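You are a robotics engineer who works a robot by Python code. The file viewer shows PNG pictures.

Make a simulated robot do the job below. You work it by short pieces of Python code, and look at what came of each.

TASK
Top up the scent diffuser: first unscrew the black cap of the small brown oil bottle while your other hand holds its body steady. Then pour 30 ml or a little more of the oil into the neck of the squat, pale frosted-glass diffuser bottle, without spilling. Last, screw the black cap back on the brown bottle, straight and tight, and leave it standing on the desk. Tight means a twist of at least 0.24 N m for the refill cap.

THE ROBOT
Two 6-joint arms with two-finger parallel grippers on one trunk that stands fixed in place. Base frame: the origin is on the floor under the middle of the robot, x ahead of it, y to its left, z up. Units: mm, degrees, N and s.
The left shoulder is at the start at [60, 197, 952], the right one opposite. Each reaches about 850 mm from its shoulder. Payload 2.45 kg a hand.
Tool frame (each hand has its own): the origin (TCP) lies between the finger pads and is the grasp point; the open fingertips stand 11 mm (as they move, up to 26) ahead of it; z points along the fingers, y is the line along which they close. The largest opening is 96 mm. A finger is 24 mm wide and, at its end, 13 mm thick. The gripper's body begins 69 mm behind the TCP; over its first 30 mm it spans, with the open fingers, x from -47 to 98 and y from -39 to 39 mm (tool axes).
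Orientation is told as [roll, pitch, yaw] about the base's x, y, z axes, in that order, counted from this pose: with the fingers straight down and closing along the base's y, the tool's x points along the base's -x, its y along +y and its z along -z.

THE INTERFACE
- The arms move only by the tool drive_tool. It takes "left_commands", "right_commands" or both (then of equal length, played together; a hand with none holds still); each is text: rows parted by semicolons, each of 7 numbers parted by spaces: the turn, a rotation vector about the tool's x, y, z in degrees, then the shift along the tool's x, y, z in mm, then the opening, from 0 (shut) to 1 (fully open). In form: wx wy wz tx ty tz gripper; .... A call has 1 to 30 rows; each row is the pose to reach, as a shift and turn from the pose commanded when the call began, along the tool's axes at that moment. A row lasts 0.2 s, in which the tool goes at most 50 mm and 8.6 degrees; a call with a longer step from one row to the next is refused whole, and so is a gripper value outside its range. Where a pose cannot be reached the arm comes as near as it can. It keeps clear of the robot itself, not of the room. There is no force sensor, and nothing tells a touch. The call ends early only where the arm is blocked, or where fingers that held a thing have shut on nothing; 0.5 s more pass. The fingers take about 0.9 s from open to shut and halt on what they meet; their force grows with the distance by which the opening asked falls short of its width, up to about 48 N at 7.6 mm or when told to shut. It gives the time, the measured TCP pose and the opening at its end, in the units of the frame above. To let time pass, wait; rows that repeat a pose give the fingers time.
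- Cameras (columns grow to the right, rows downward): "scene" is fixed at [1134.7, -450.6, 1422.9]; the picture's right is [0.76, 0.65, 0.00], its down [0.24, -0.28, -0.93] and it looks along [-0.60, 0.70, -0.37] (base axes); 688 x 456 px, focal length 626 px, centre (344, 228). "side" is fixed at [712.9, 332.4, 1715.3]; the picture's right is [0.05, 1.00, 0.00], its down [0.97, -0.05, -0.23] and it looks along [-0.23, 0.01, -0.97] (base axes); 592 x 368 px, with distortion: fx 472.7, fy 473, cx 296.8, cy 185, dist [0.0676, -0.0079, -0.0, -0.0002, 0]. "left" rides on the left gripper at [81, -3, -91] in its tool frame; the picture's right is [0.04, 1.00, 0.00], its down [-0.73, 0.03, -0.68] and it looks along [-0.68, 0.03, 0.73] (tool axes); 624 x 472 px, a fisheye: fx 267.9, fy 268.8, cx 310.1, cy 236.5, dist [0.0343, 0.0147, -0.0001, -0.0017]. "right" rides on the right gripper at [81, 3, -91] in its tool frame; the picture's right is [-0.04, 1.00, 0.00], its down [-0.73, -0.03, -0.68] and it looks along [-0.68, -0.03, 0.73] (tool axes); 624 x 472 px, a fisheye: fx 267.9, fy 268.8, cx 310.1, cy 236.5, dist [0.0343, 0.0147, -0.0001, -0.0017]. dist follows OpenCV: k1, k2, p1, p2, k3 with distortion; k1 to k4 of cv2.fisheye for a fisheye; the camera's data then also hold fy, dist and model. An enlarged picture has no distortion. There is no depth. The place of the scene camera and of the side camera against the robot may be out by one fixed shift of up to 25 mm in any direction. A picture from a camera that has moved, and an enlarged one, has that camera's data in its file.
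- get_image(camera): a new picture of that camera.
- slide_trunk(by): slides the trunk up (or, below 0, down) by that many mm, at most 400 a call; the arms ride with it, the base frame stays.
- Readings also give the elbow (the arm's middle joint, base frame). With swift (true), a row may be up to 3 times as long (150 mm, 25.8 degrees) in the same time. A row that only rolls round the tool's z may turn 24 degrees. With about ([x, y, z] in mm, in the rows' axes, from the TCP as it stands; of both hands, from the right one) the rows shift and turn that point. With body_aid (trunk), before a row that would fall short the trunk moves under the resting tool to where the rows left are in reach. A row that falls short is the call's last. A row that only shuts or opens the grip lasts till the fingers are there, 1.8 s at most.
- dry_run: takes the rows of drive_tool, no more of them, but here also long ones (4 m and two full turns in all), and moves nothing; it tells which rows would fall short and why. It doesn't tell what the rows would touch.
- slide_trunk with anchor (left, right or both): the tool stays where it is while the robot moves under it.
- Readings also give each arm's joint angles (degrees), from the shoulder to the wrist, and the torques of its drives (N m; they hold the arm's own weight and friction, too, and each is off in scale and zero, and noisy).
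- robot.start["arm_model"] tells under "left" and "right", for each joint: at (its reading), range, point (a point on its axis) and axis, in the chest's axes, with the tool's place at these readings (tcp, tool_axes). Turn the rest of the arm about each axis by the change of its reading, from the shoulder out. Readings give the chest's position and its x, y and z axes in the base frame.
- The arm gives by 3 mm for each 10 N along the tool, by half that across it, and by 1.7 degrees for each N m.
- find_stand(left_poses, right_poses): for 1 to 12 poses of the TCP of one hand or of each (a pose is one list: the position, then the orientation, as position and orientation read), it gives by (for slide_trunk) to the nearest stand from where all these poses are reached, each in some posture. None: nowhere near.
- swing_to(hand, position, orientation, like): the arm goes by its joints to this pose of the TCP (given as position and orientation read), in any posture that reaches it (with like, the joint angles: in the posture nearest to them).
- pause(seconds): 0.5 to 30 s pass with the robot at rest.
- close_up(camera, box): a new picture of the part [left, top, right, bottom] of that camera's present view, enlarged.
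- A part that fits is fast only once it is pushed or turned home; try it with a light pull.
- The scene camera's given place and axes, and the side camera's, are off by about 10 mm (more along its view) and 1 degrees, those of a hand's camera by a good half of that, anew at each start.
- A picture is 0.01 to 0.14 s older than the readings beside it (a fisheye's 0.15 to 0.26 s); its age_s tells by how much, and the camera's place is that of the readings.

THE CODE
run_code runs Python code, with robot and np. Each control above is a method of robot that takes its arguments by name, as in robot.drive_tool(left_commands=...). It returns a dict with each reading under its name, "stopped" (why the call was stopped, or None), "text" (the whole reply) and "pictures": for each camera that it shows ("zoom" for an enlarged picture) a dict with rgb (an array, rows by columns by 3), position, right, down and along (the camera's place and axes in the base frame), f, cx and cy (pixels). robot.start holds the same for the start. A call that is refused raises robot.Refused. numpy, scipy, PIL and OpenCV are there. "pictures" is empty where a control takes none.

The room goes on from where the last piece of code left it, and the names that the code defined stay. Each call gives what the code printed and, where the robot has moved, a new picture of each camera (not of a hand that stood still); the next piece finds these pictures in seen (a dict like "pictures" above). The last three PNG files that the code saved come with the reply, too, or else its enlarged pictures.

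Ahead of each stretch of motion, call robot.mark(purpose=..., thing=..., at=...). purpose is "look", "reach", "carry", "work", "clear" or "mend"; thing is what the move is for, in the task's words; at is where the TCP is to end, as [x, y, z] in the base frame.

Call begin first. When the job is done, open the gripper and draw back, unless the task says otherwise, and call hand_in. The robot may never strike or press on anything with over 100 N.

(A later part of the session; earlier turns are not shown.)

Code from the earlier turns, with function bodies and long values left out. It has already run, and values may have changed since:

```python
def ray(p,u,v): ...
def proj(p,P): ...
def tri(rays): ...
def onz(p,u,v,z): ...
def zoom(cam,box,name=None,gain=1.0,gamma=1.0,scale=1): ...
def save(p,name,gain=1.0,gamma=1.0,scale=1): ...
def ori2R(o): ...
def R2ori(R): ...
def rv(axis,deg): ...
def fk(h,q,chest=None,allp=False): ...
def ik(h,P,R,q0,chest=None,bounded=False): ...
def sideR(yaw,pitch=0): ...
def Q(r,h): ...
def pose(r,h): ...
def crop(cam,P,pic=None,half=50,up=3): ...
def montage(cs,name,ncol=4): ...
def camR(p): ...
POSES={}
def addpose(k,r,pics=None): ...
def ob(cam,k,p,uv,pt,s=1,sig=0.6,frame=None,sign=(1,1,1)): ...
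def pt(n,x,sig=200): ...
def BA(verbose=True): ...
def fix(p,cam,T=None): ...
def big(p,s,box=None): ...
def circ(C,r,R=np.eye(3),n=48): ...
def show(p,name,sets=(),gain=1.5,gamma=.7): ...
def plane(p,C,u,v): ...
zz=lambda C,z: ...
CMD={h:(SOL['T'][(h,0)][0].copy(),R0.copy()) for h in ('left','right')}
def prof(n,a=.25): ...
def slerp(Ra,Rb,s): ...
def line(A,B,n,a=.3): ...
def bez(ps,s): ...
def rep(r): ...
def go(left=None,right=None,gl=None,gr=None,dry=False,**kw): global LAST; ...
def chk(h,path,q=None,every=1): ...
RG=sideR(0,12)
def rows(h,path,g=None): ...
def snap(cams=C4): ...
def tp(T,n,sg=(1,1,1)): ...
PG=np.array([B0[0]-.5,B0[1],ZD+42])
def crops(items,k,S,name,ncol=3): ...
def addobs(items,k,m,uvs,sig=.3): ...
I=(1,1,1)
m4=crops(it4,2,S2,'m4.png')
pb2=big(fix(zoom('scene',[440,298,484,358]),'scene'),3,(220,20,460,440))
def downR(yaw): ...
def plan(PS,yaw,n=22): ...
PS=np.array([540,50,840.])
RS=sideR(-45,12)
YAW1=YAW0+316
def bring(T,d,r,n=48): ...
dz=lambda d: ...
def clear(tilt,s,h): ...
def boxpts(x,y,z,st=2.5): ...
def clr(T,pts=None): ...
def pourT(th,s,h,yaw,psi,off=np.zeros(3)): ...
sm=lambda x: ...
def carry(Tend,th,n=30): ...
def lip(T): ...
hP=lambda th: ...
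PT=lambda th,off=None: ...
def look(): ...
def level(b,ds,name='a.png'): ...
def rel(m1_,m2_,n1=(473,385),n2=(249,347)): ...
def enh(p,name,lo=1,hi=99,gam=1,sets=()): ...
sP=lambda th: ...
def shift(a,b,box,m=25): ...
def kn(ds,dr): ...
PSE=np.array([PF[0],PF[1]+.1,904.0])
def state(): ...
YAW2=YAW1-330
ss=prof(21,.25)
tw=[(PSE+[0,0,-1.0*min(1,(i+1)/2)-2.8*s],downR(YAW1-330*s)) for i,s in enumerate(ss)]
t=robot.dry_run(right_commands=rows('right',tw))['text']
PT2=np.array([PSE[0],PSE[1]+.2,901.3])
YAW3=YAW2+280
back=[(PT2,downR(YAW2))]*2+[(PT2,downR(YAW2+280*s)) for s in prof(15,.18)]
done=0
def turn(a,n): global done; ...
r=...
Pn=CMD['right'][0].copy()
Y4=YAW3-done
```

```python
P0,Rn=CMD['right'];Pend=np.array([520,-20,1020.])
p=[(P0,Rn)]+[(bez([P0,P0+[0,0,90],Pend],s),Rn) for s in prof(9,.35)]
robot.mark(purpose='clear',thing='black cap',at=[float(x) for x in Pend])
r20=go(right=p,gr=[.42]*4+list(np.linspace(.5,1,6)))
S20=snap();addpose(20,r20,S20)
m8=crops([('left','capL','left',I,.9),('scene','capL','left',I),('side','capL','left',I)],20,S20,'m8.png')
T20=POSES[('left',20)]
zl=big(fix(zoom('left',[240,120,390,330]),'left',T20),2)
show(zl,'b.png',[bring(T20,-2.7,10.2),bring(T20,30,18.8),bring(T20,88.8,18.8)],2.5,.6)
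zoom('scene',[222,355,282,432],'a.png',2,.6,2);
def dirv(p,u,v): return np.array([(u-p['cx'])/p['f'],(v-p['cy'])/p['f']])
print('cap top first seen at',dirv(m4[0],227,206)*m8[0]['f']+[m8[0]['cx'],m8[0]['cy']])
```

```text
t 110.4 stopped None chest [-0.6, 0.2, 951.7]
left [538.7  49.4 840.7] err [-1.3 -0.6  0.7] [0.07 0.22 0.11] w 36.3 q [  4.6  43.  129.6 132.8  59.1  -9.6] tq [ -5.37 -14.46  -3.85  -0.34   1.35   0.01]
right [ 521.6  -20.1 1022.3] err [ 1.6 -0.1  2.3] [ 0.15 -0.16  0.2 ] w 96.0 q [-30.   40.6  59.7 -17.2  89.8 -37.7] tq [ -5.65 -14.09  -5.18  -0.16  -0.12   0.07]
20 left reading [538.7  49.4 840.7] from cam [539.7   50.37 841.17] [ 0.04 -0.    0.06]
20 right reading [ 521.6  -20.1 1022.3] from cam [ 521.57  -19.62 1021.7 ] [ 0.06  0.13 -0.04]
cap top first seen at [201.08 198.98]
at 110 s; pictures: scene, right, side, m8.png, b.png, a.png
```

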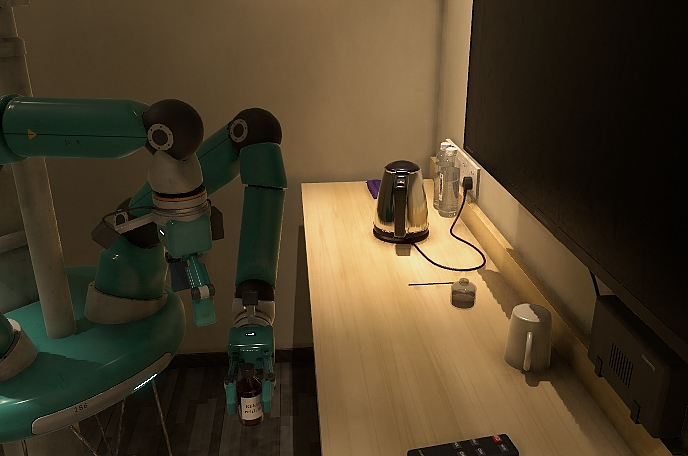

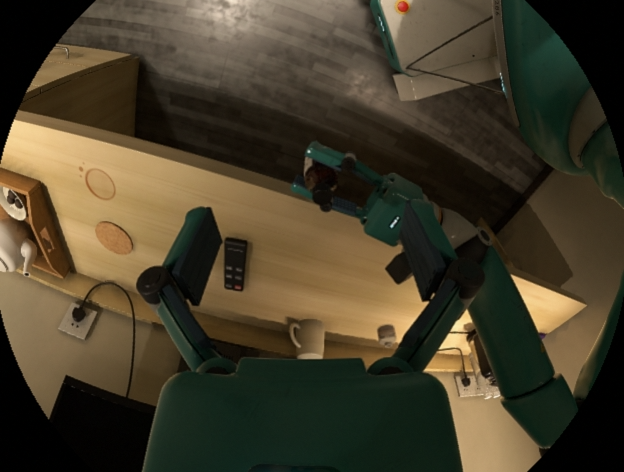

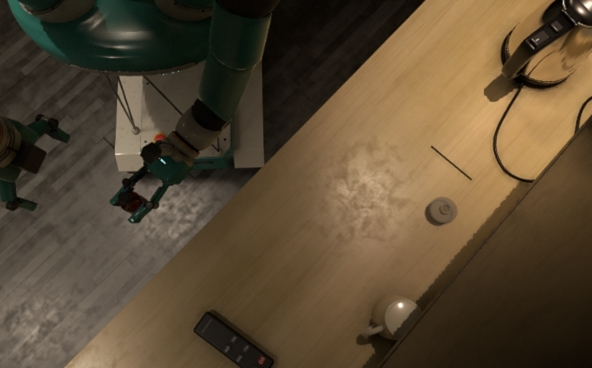

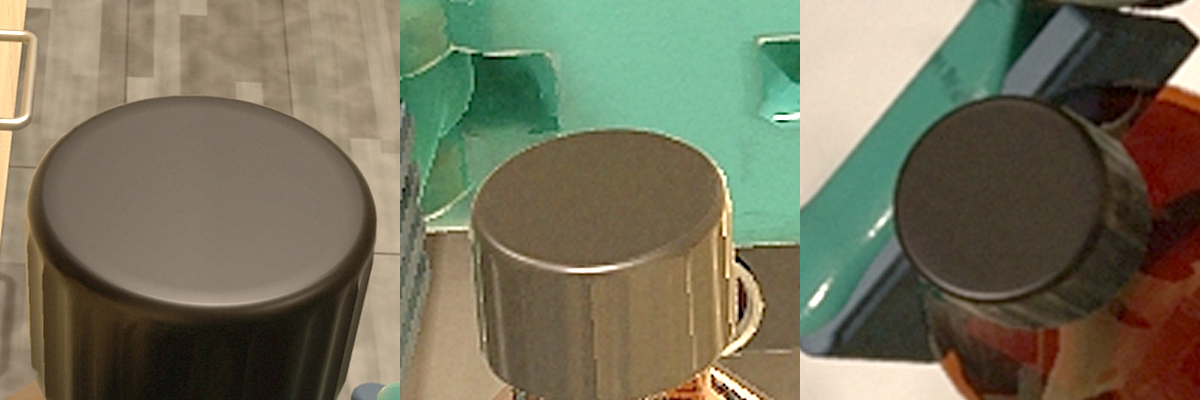

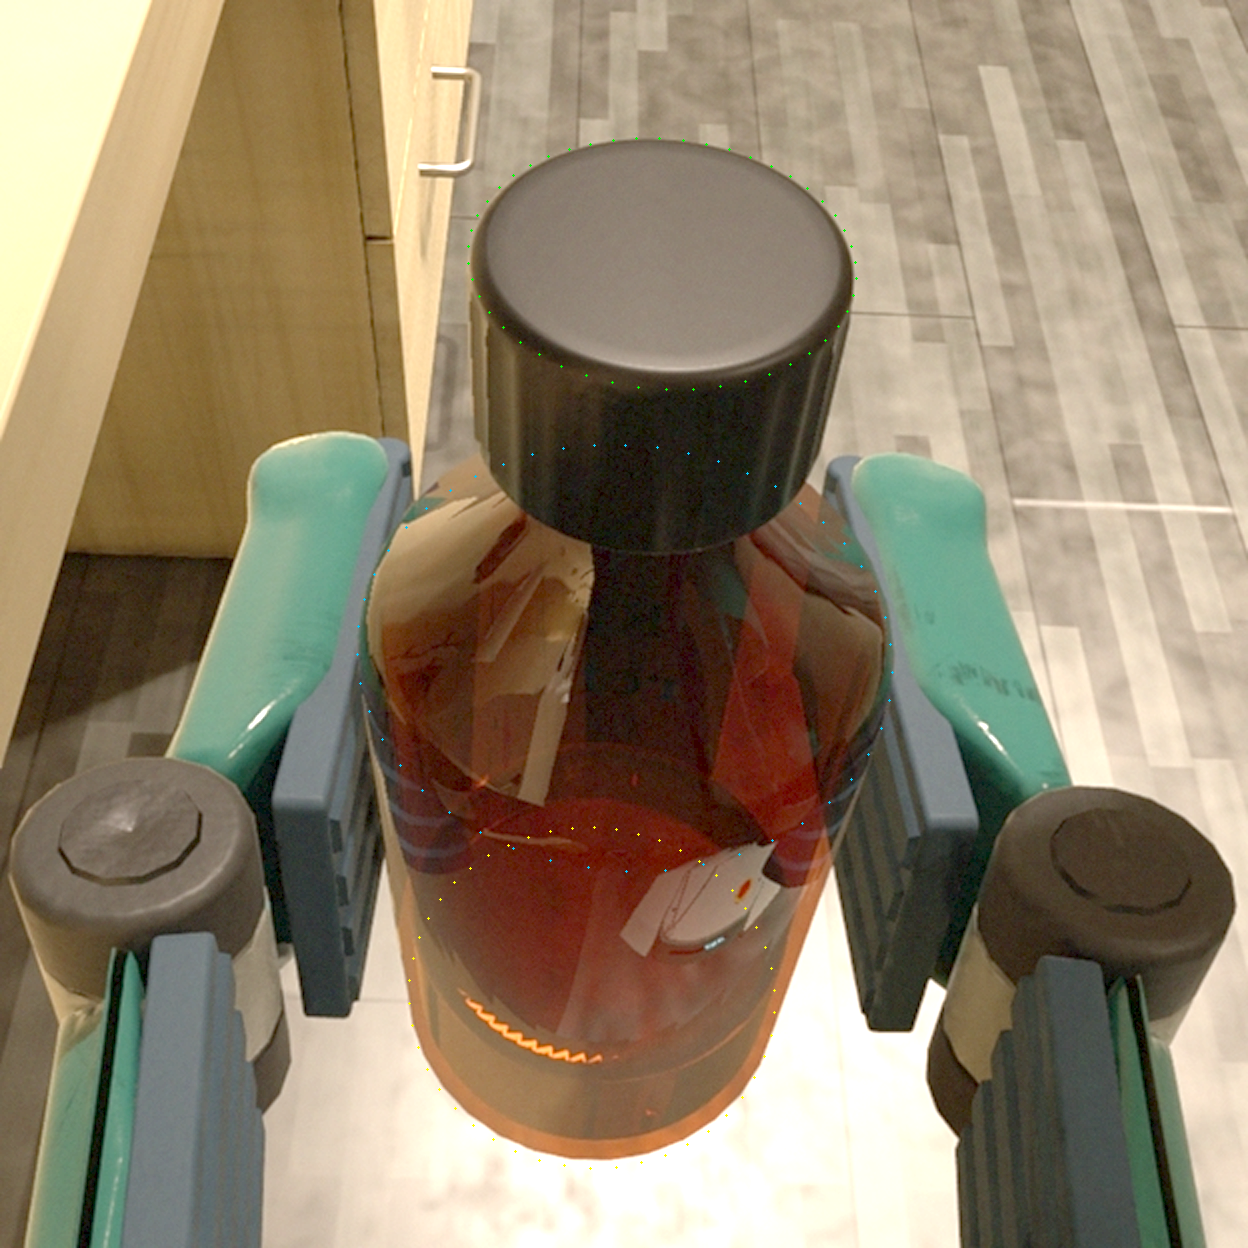

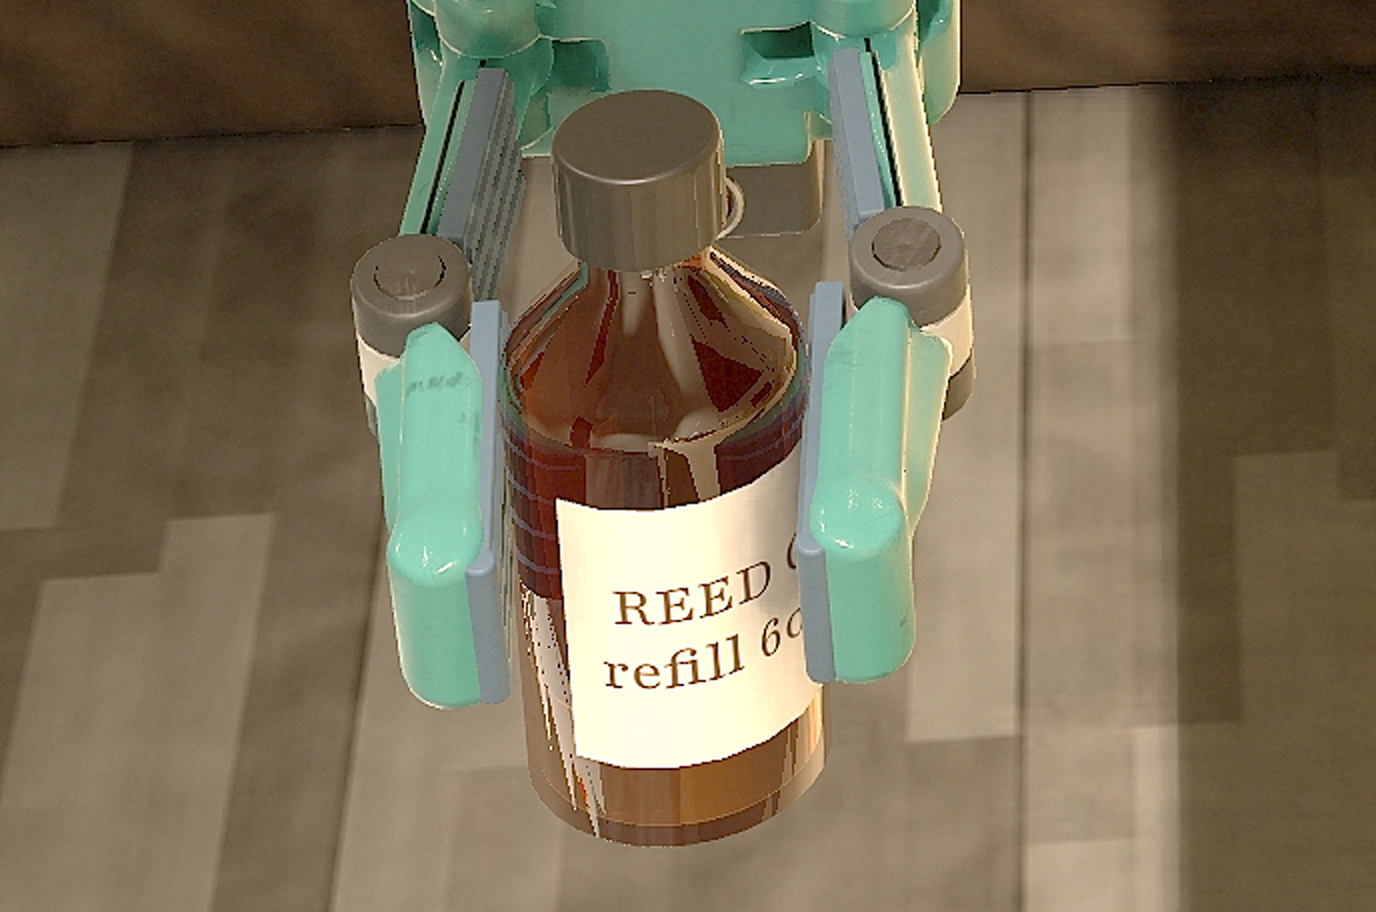

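```python
PE=PG+[0,0,-0.8]
ss=prof(22,.35)
p=[(bez([PS,PS+[20,90,15],PG+[-5,0,70],PG+[0,0,3]],t),slerp(RS,RG,np.clip(t/.9,0,1))) for t in ss]+[(PG+[0,0,1],RG),(PE,RG)]
robot.mark(purpose='carry',thing='brown oil bottle',at=[float(x) for x in PE])
r21=go(left=p)
pb3=big(fix(zoom('scene',[440,298,484,358]),'scene'),3,(220,20,460,440))
save(np.hstack([pb2['rgb'],pb3['rgb']]),'a.png',2,.6)
print(shift(pb2,pb3,(220,70,500,340)),shift(pb2,pb3,(70,1090,560,1240)))
```

```text
t 115.5 stopped None chest [-0.7, 0.3, 951.8]
left [647.9 474.9 793.7] err [-0.32 -0.25  0.4 ] [-0.06  0.2  -0.19] w 36.3 q [ 38.8  48.2  94.1 132.7  49.6   6.8] tq [ -5.17 -18.33  -4.81   0.05   1.06   0.  ]
right [ 521.6  -20.  1022.3] err [1.6 0.  2.3] [ 0.15 -0.16  0.2 ] w 96.0 q [-30.   40.6  59.7 -17.2  89.8 -37.6] tq [ -5.69 -13.53  -4.97  -0.1   -0.06   0.09]
(2, -6, 0.95) (6, -4, 0.98)
at 116 s; pictures: scene, left, side, a.png
```

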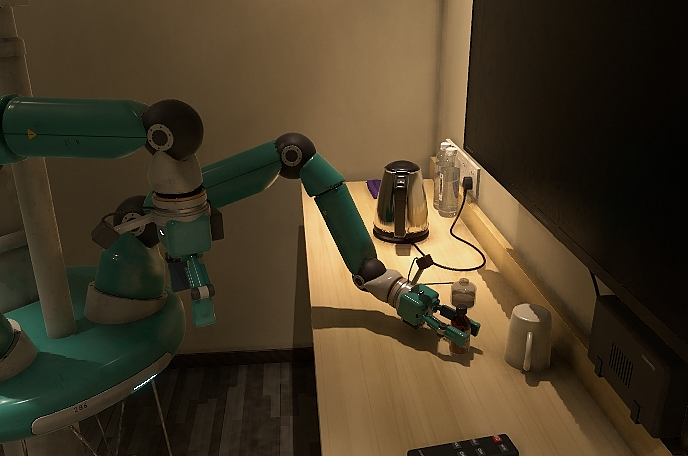

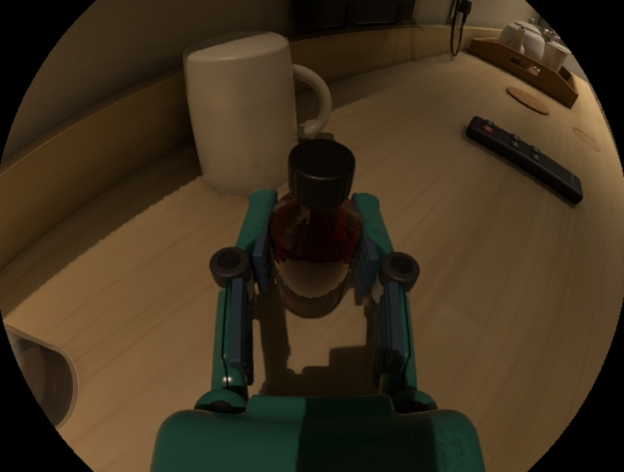

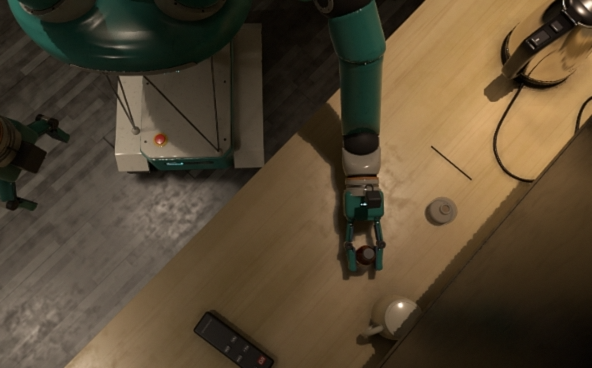

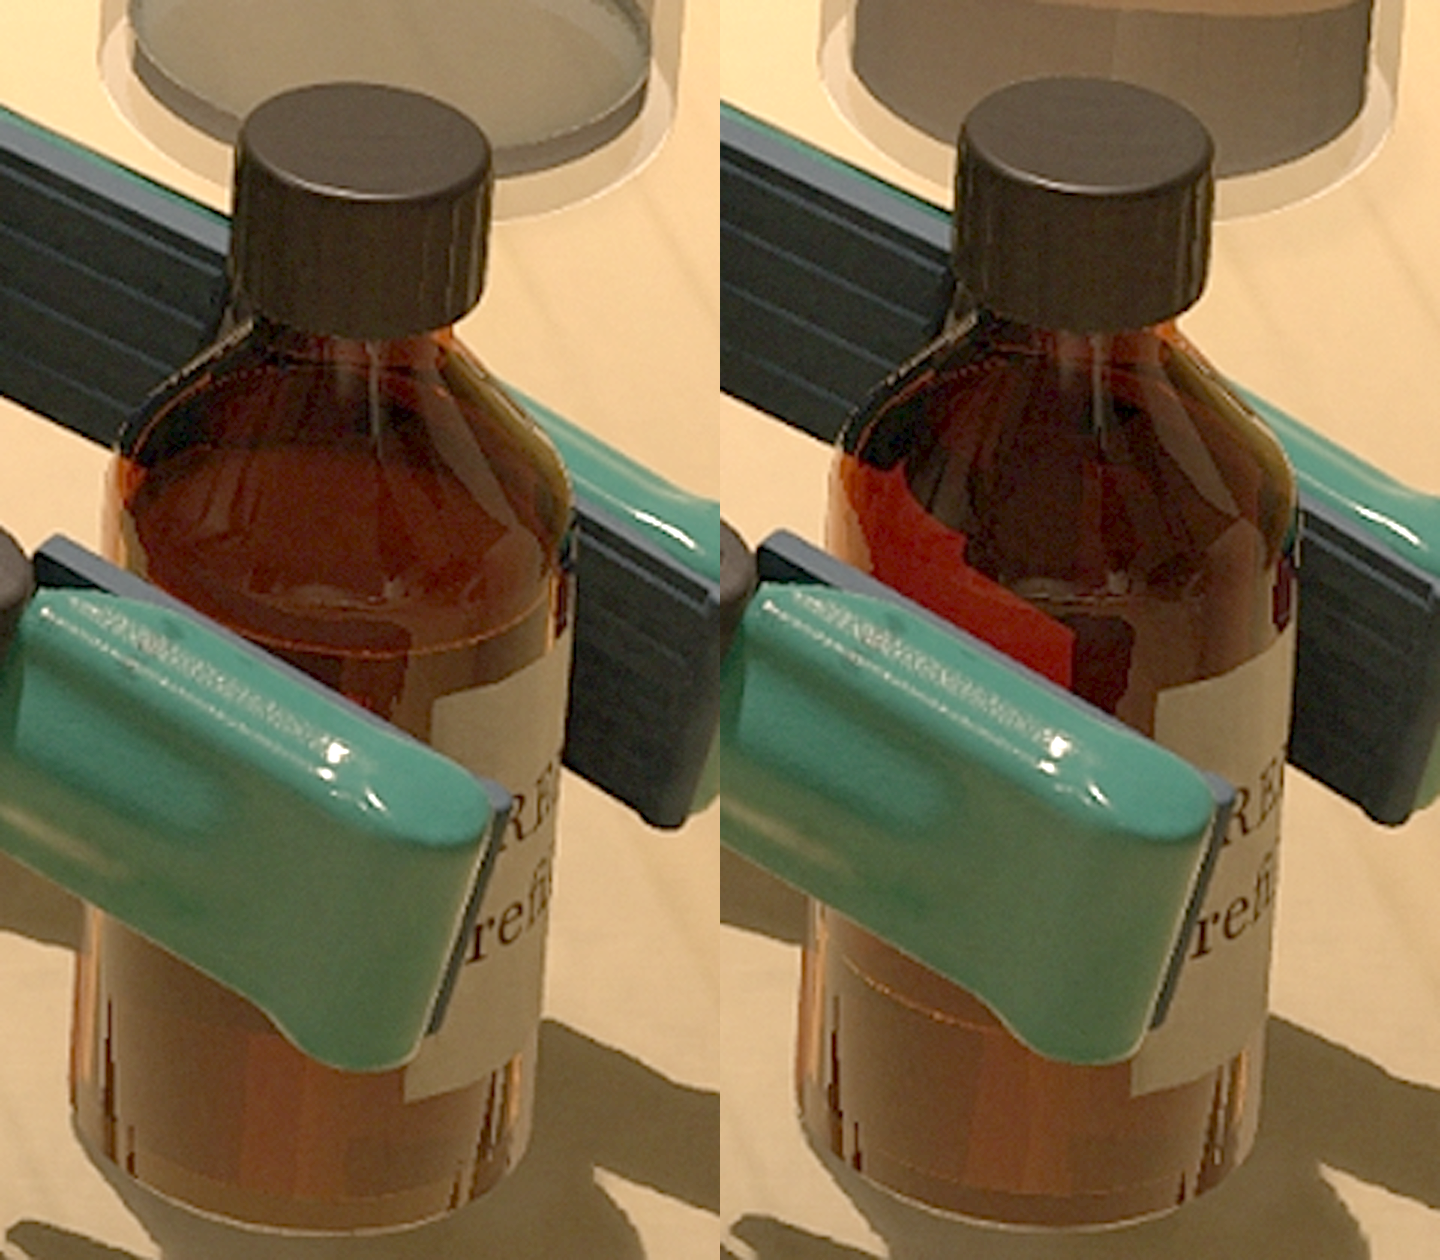

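```python
Pend=np.array([505,465,880.])
p=[(PE,RG)]+[(bez([PE,PE-95*RG[:,2],Pend],s),RG) for s in prof(11,.35)]
robot.mark(purpose='clear',thing='brown oil bottle',at=[float(x) for x in Pend])
r22=go(left=p,gl=[.62]+list(np.linspace(.68,1,11)))
zoom('scene',[395,255,565,385],'a.png',1.5,.75,2);zoom('side',[320,130,520,290],'b.png',1.3,.85,2);zoom('left',[80,90,400,300],'c.png',1.8,.75,2);
```

```text
t 118.7 stopped None chest [-0.8, 0.3, 951.7]
left [503.4 463.3 880.9] err [-1.6 -1.7  0.9] [-0.04  0.1   0.  ] w 95.9 q [ 48.7  23.3 125.3 125.8  57.9   5.1] tq [ -4.16 -14.59  -4.51  -0.04   1.11   0.02]
right [ 521.4  -20.  1022.3] err [1.4 0.  2.3] [ 0.15 -0.16  0.2 ] w 96.0 q [-30.   40.6  59.7 -17.2  89.9 -37.6] tq [ -5.94 -14.02  -5.23  -0.1   -0.06   0.08]
at 119 s; pictures: scene, left, side, a.png, b.png, c.png
```

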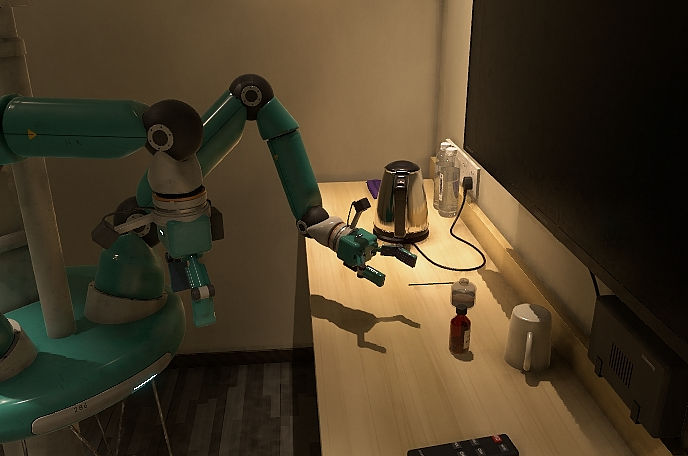

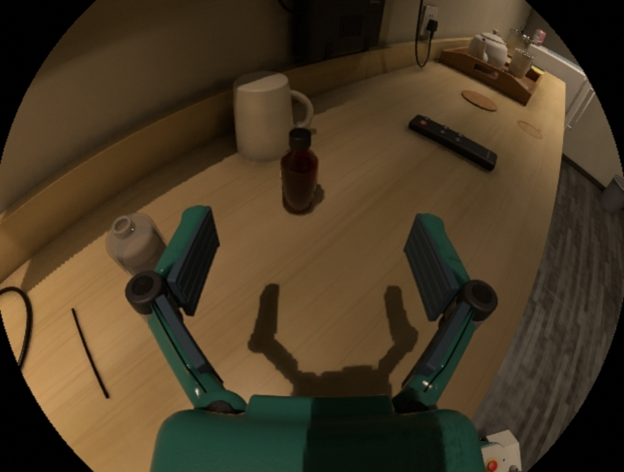

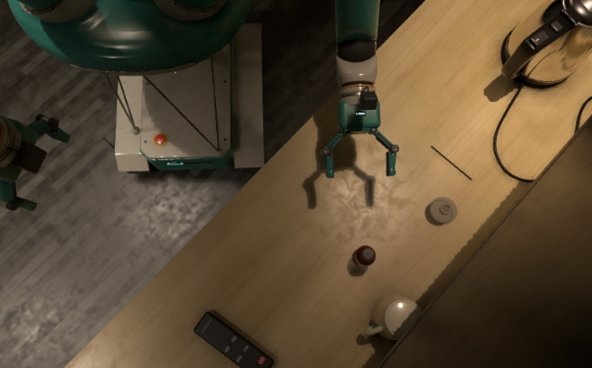

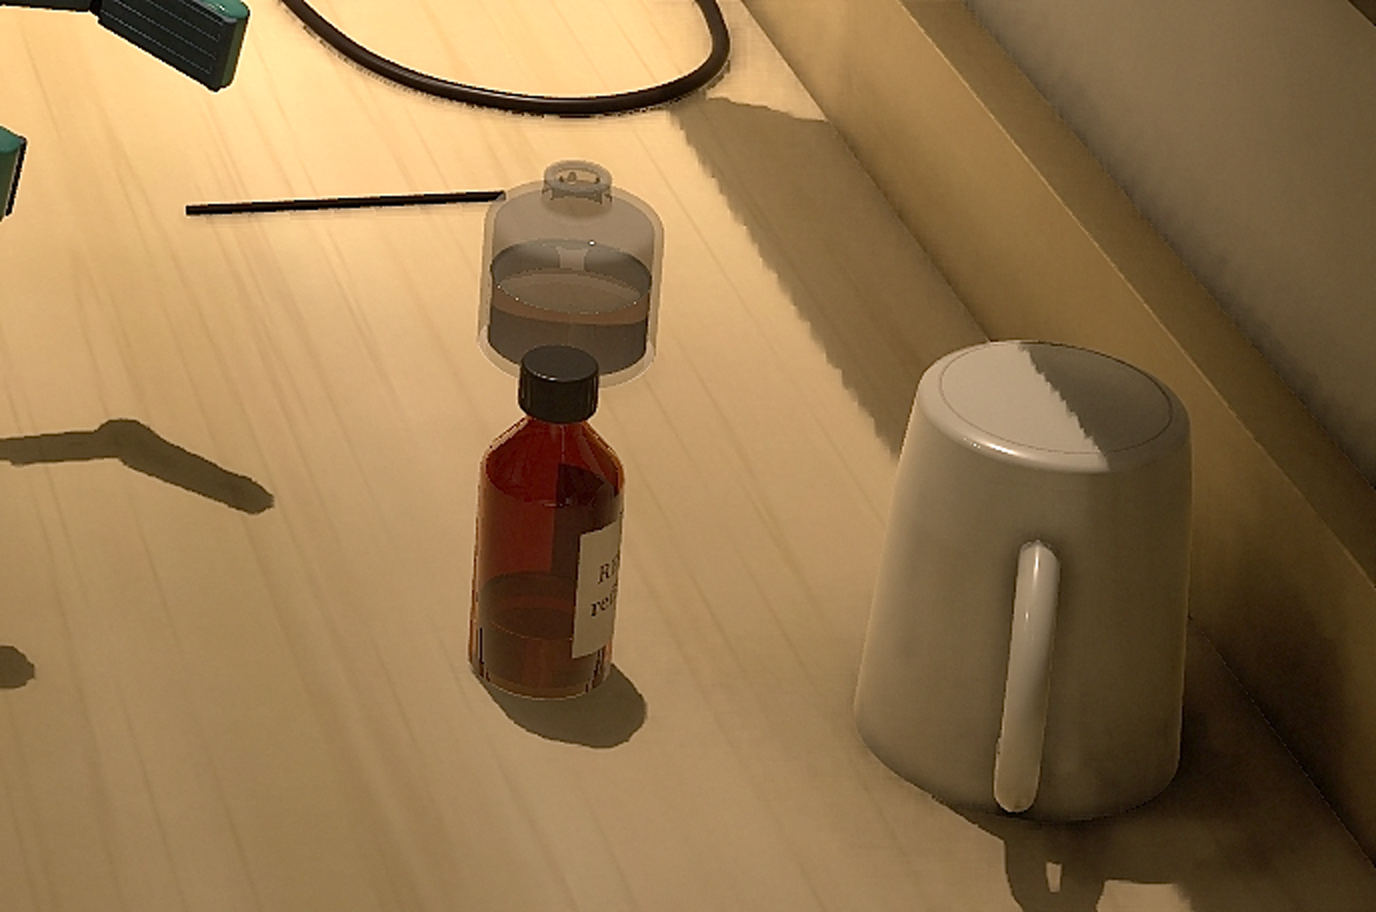

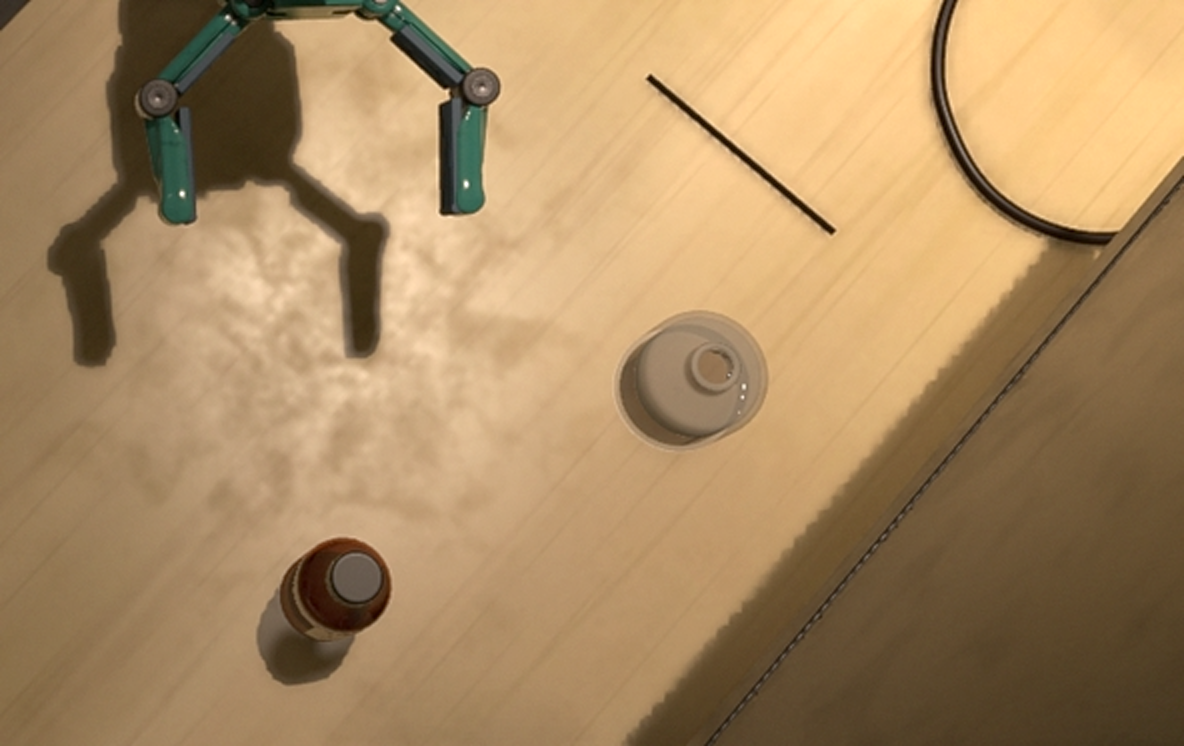

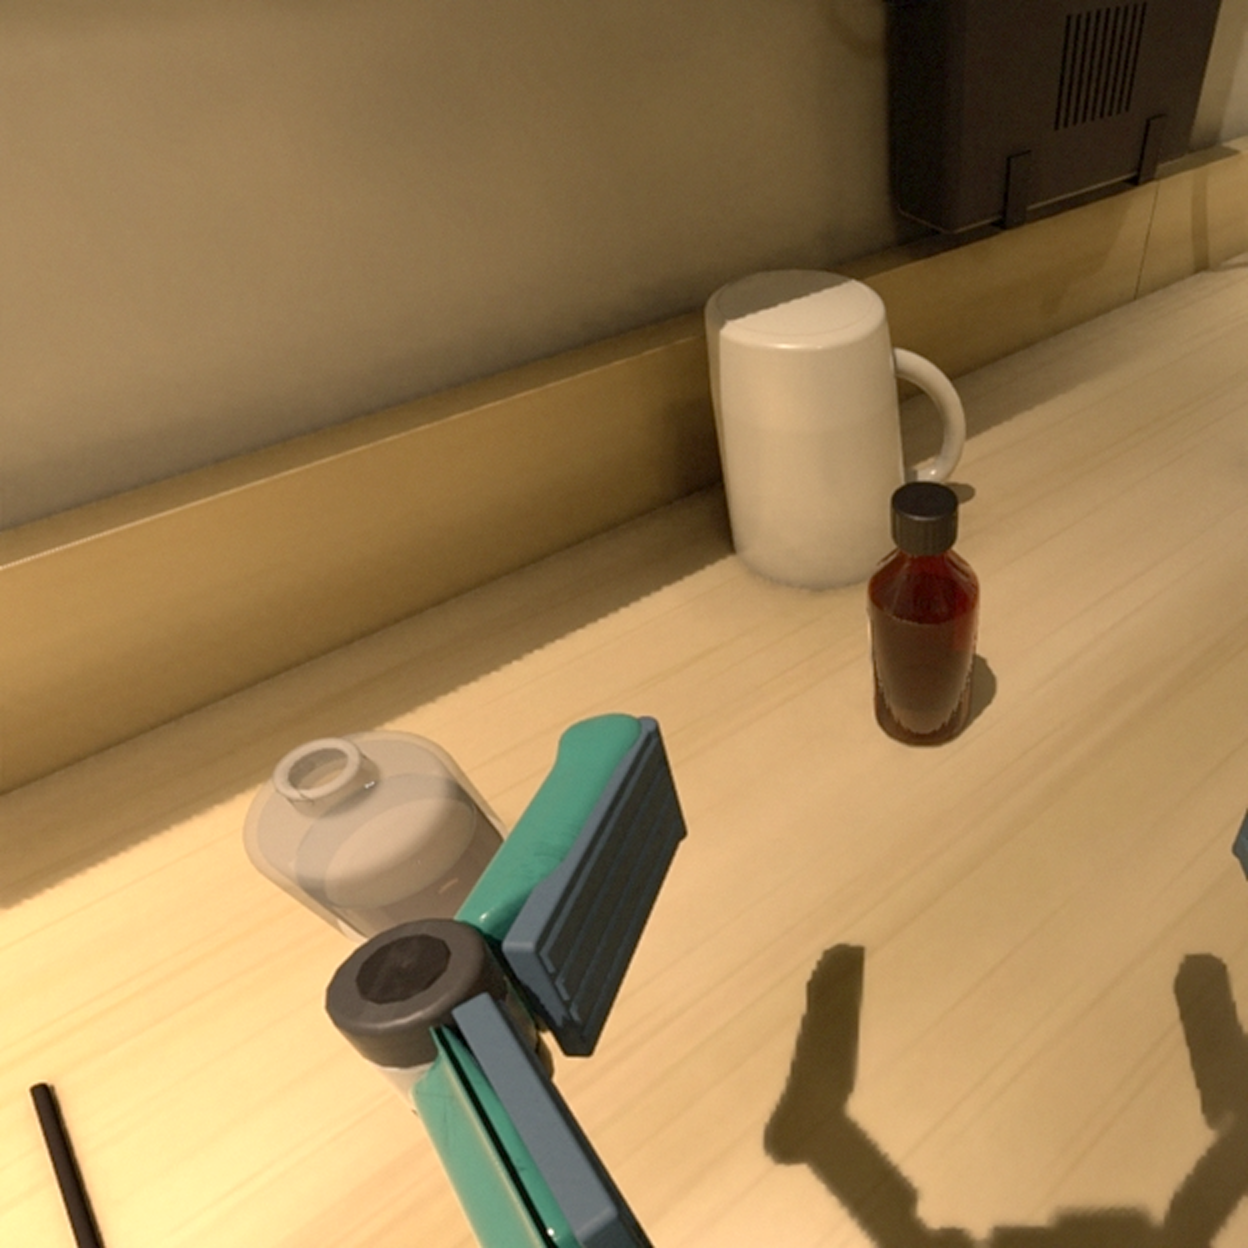

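Request:
hand_in()

```text
Handed in.
```

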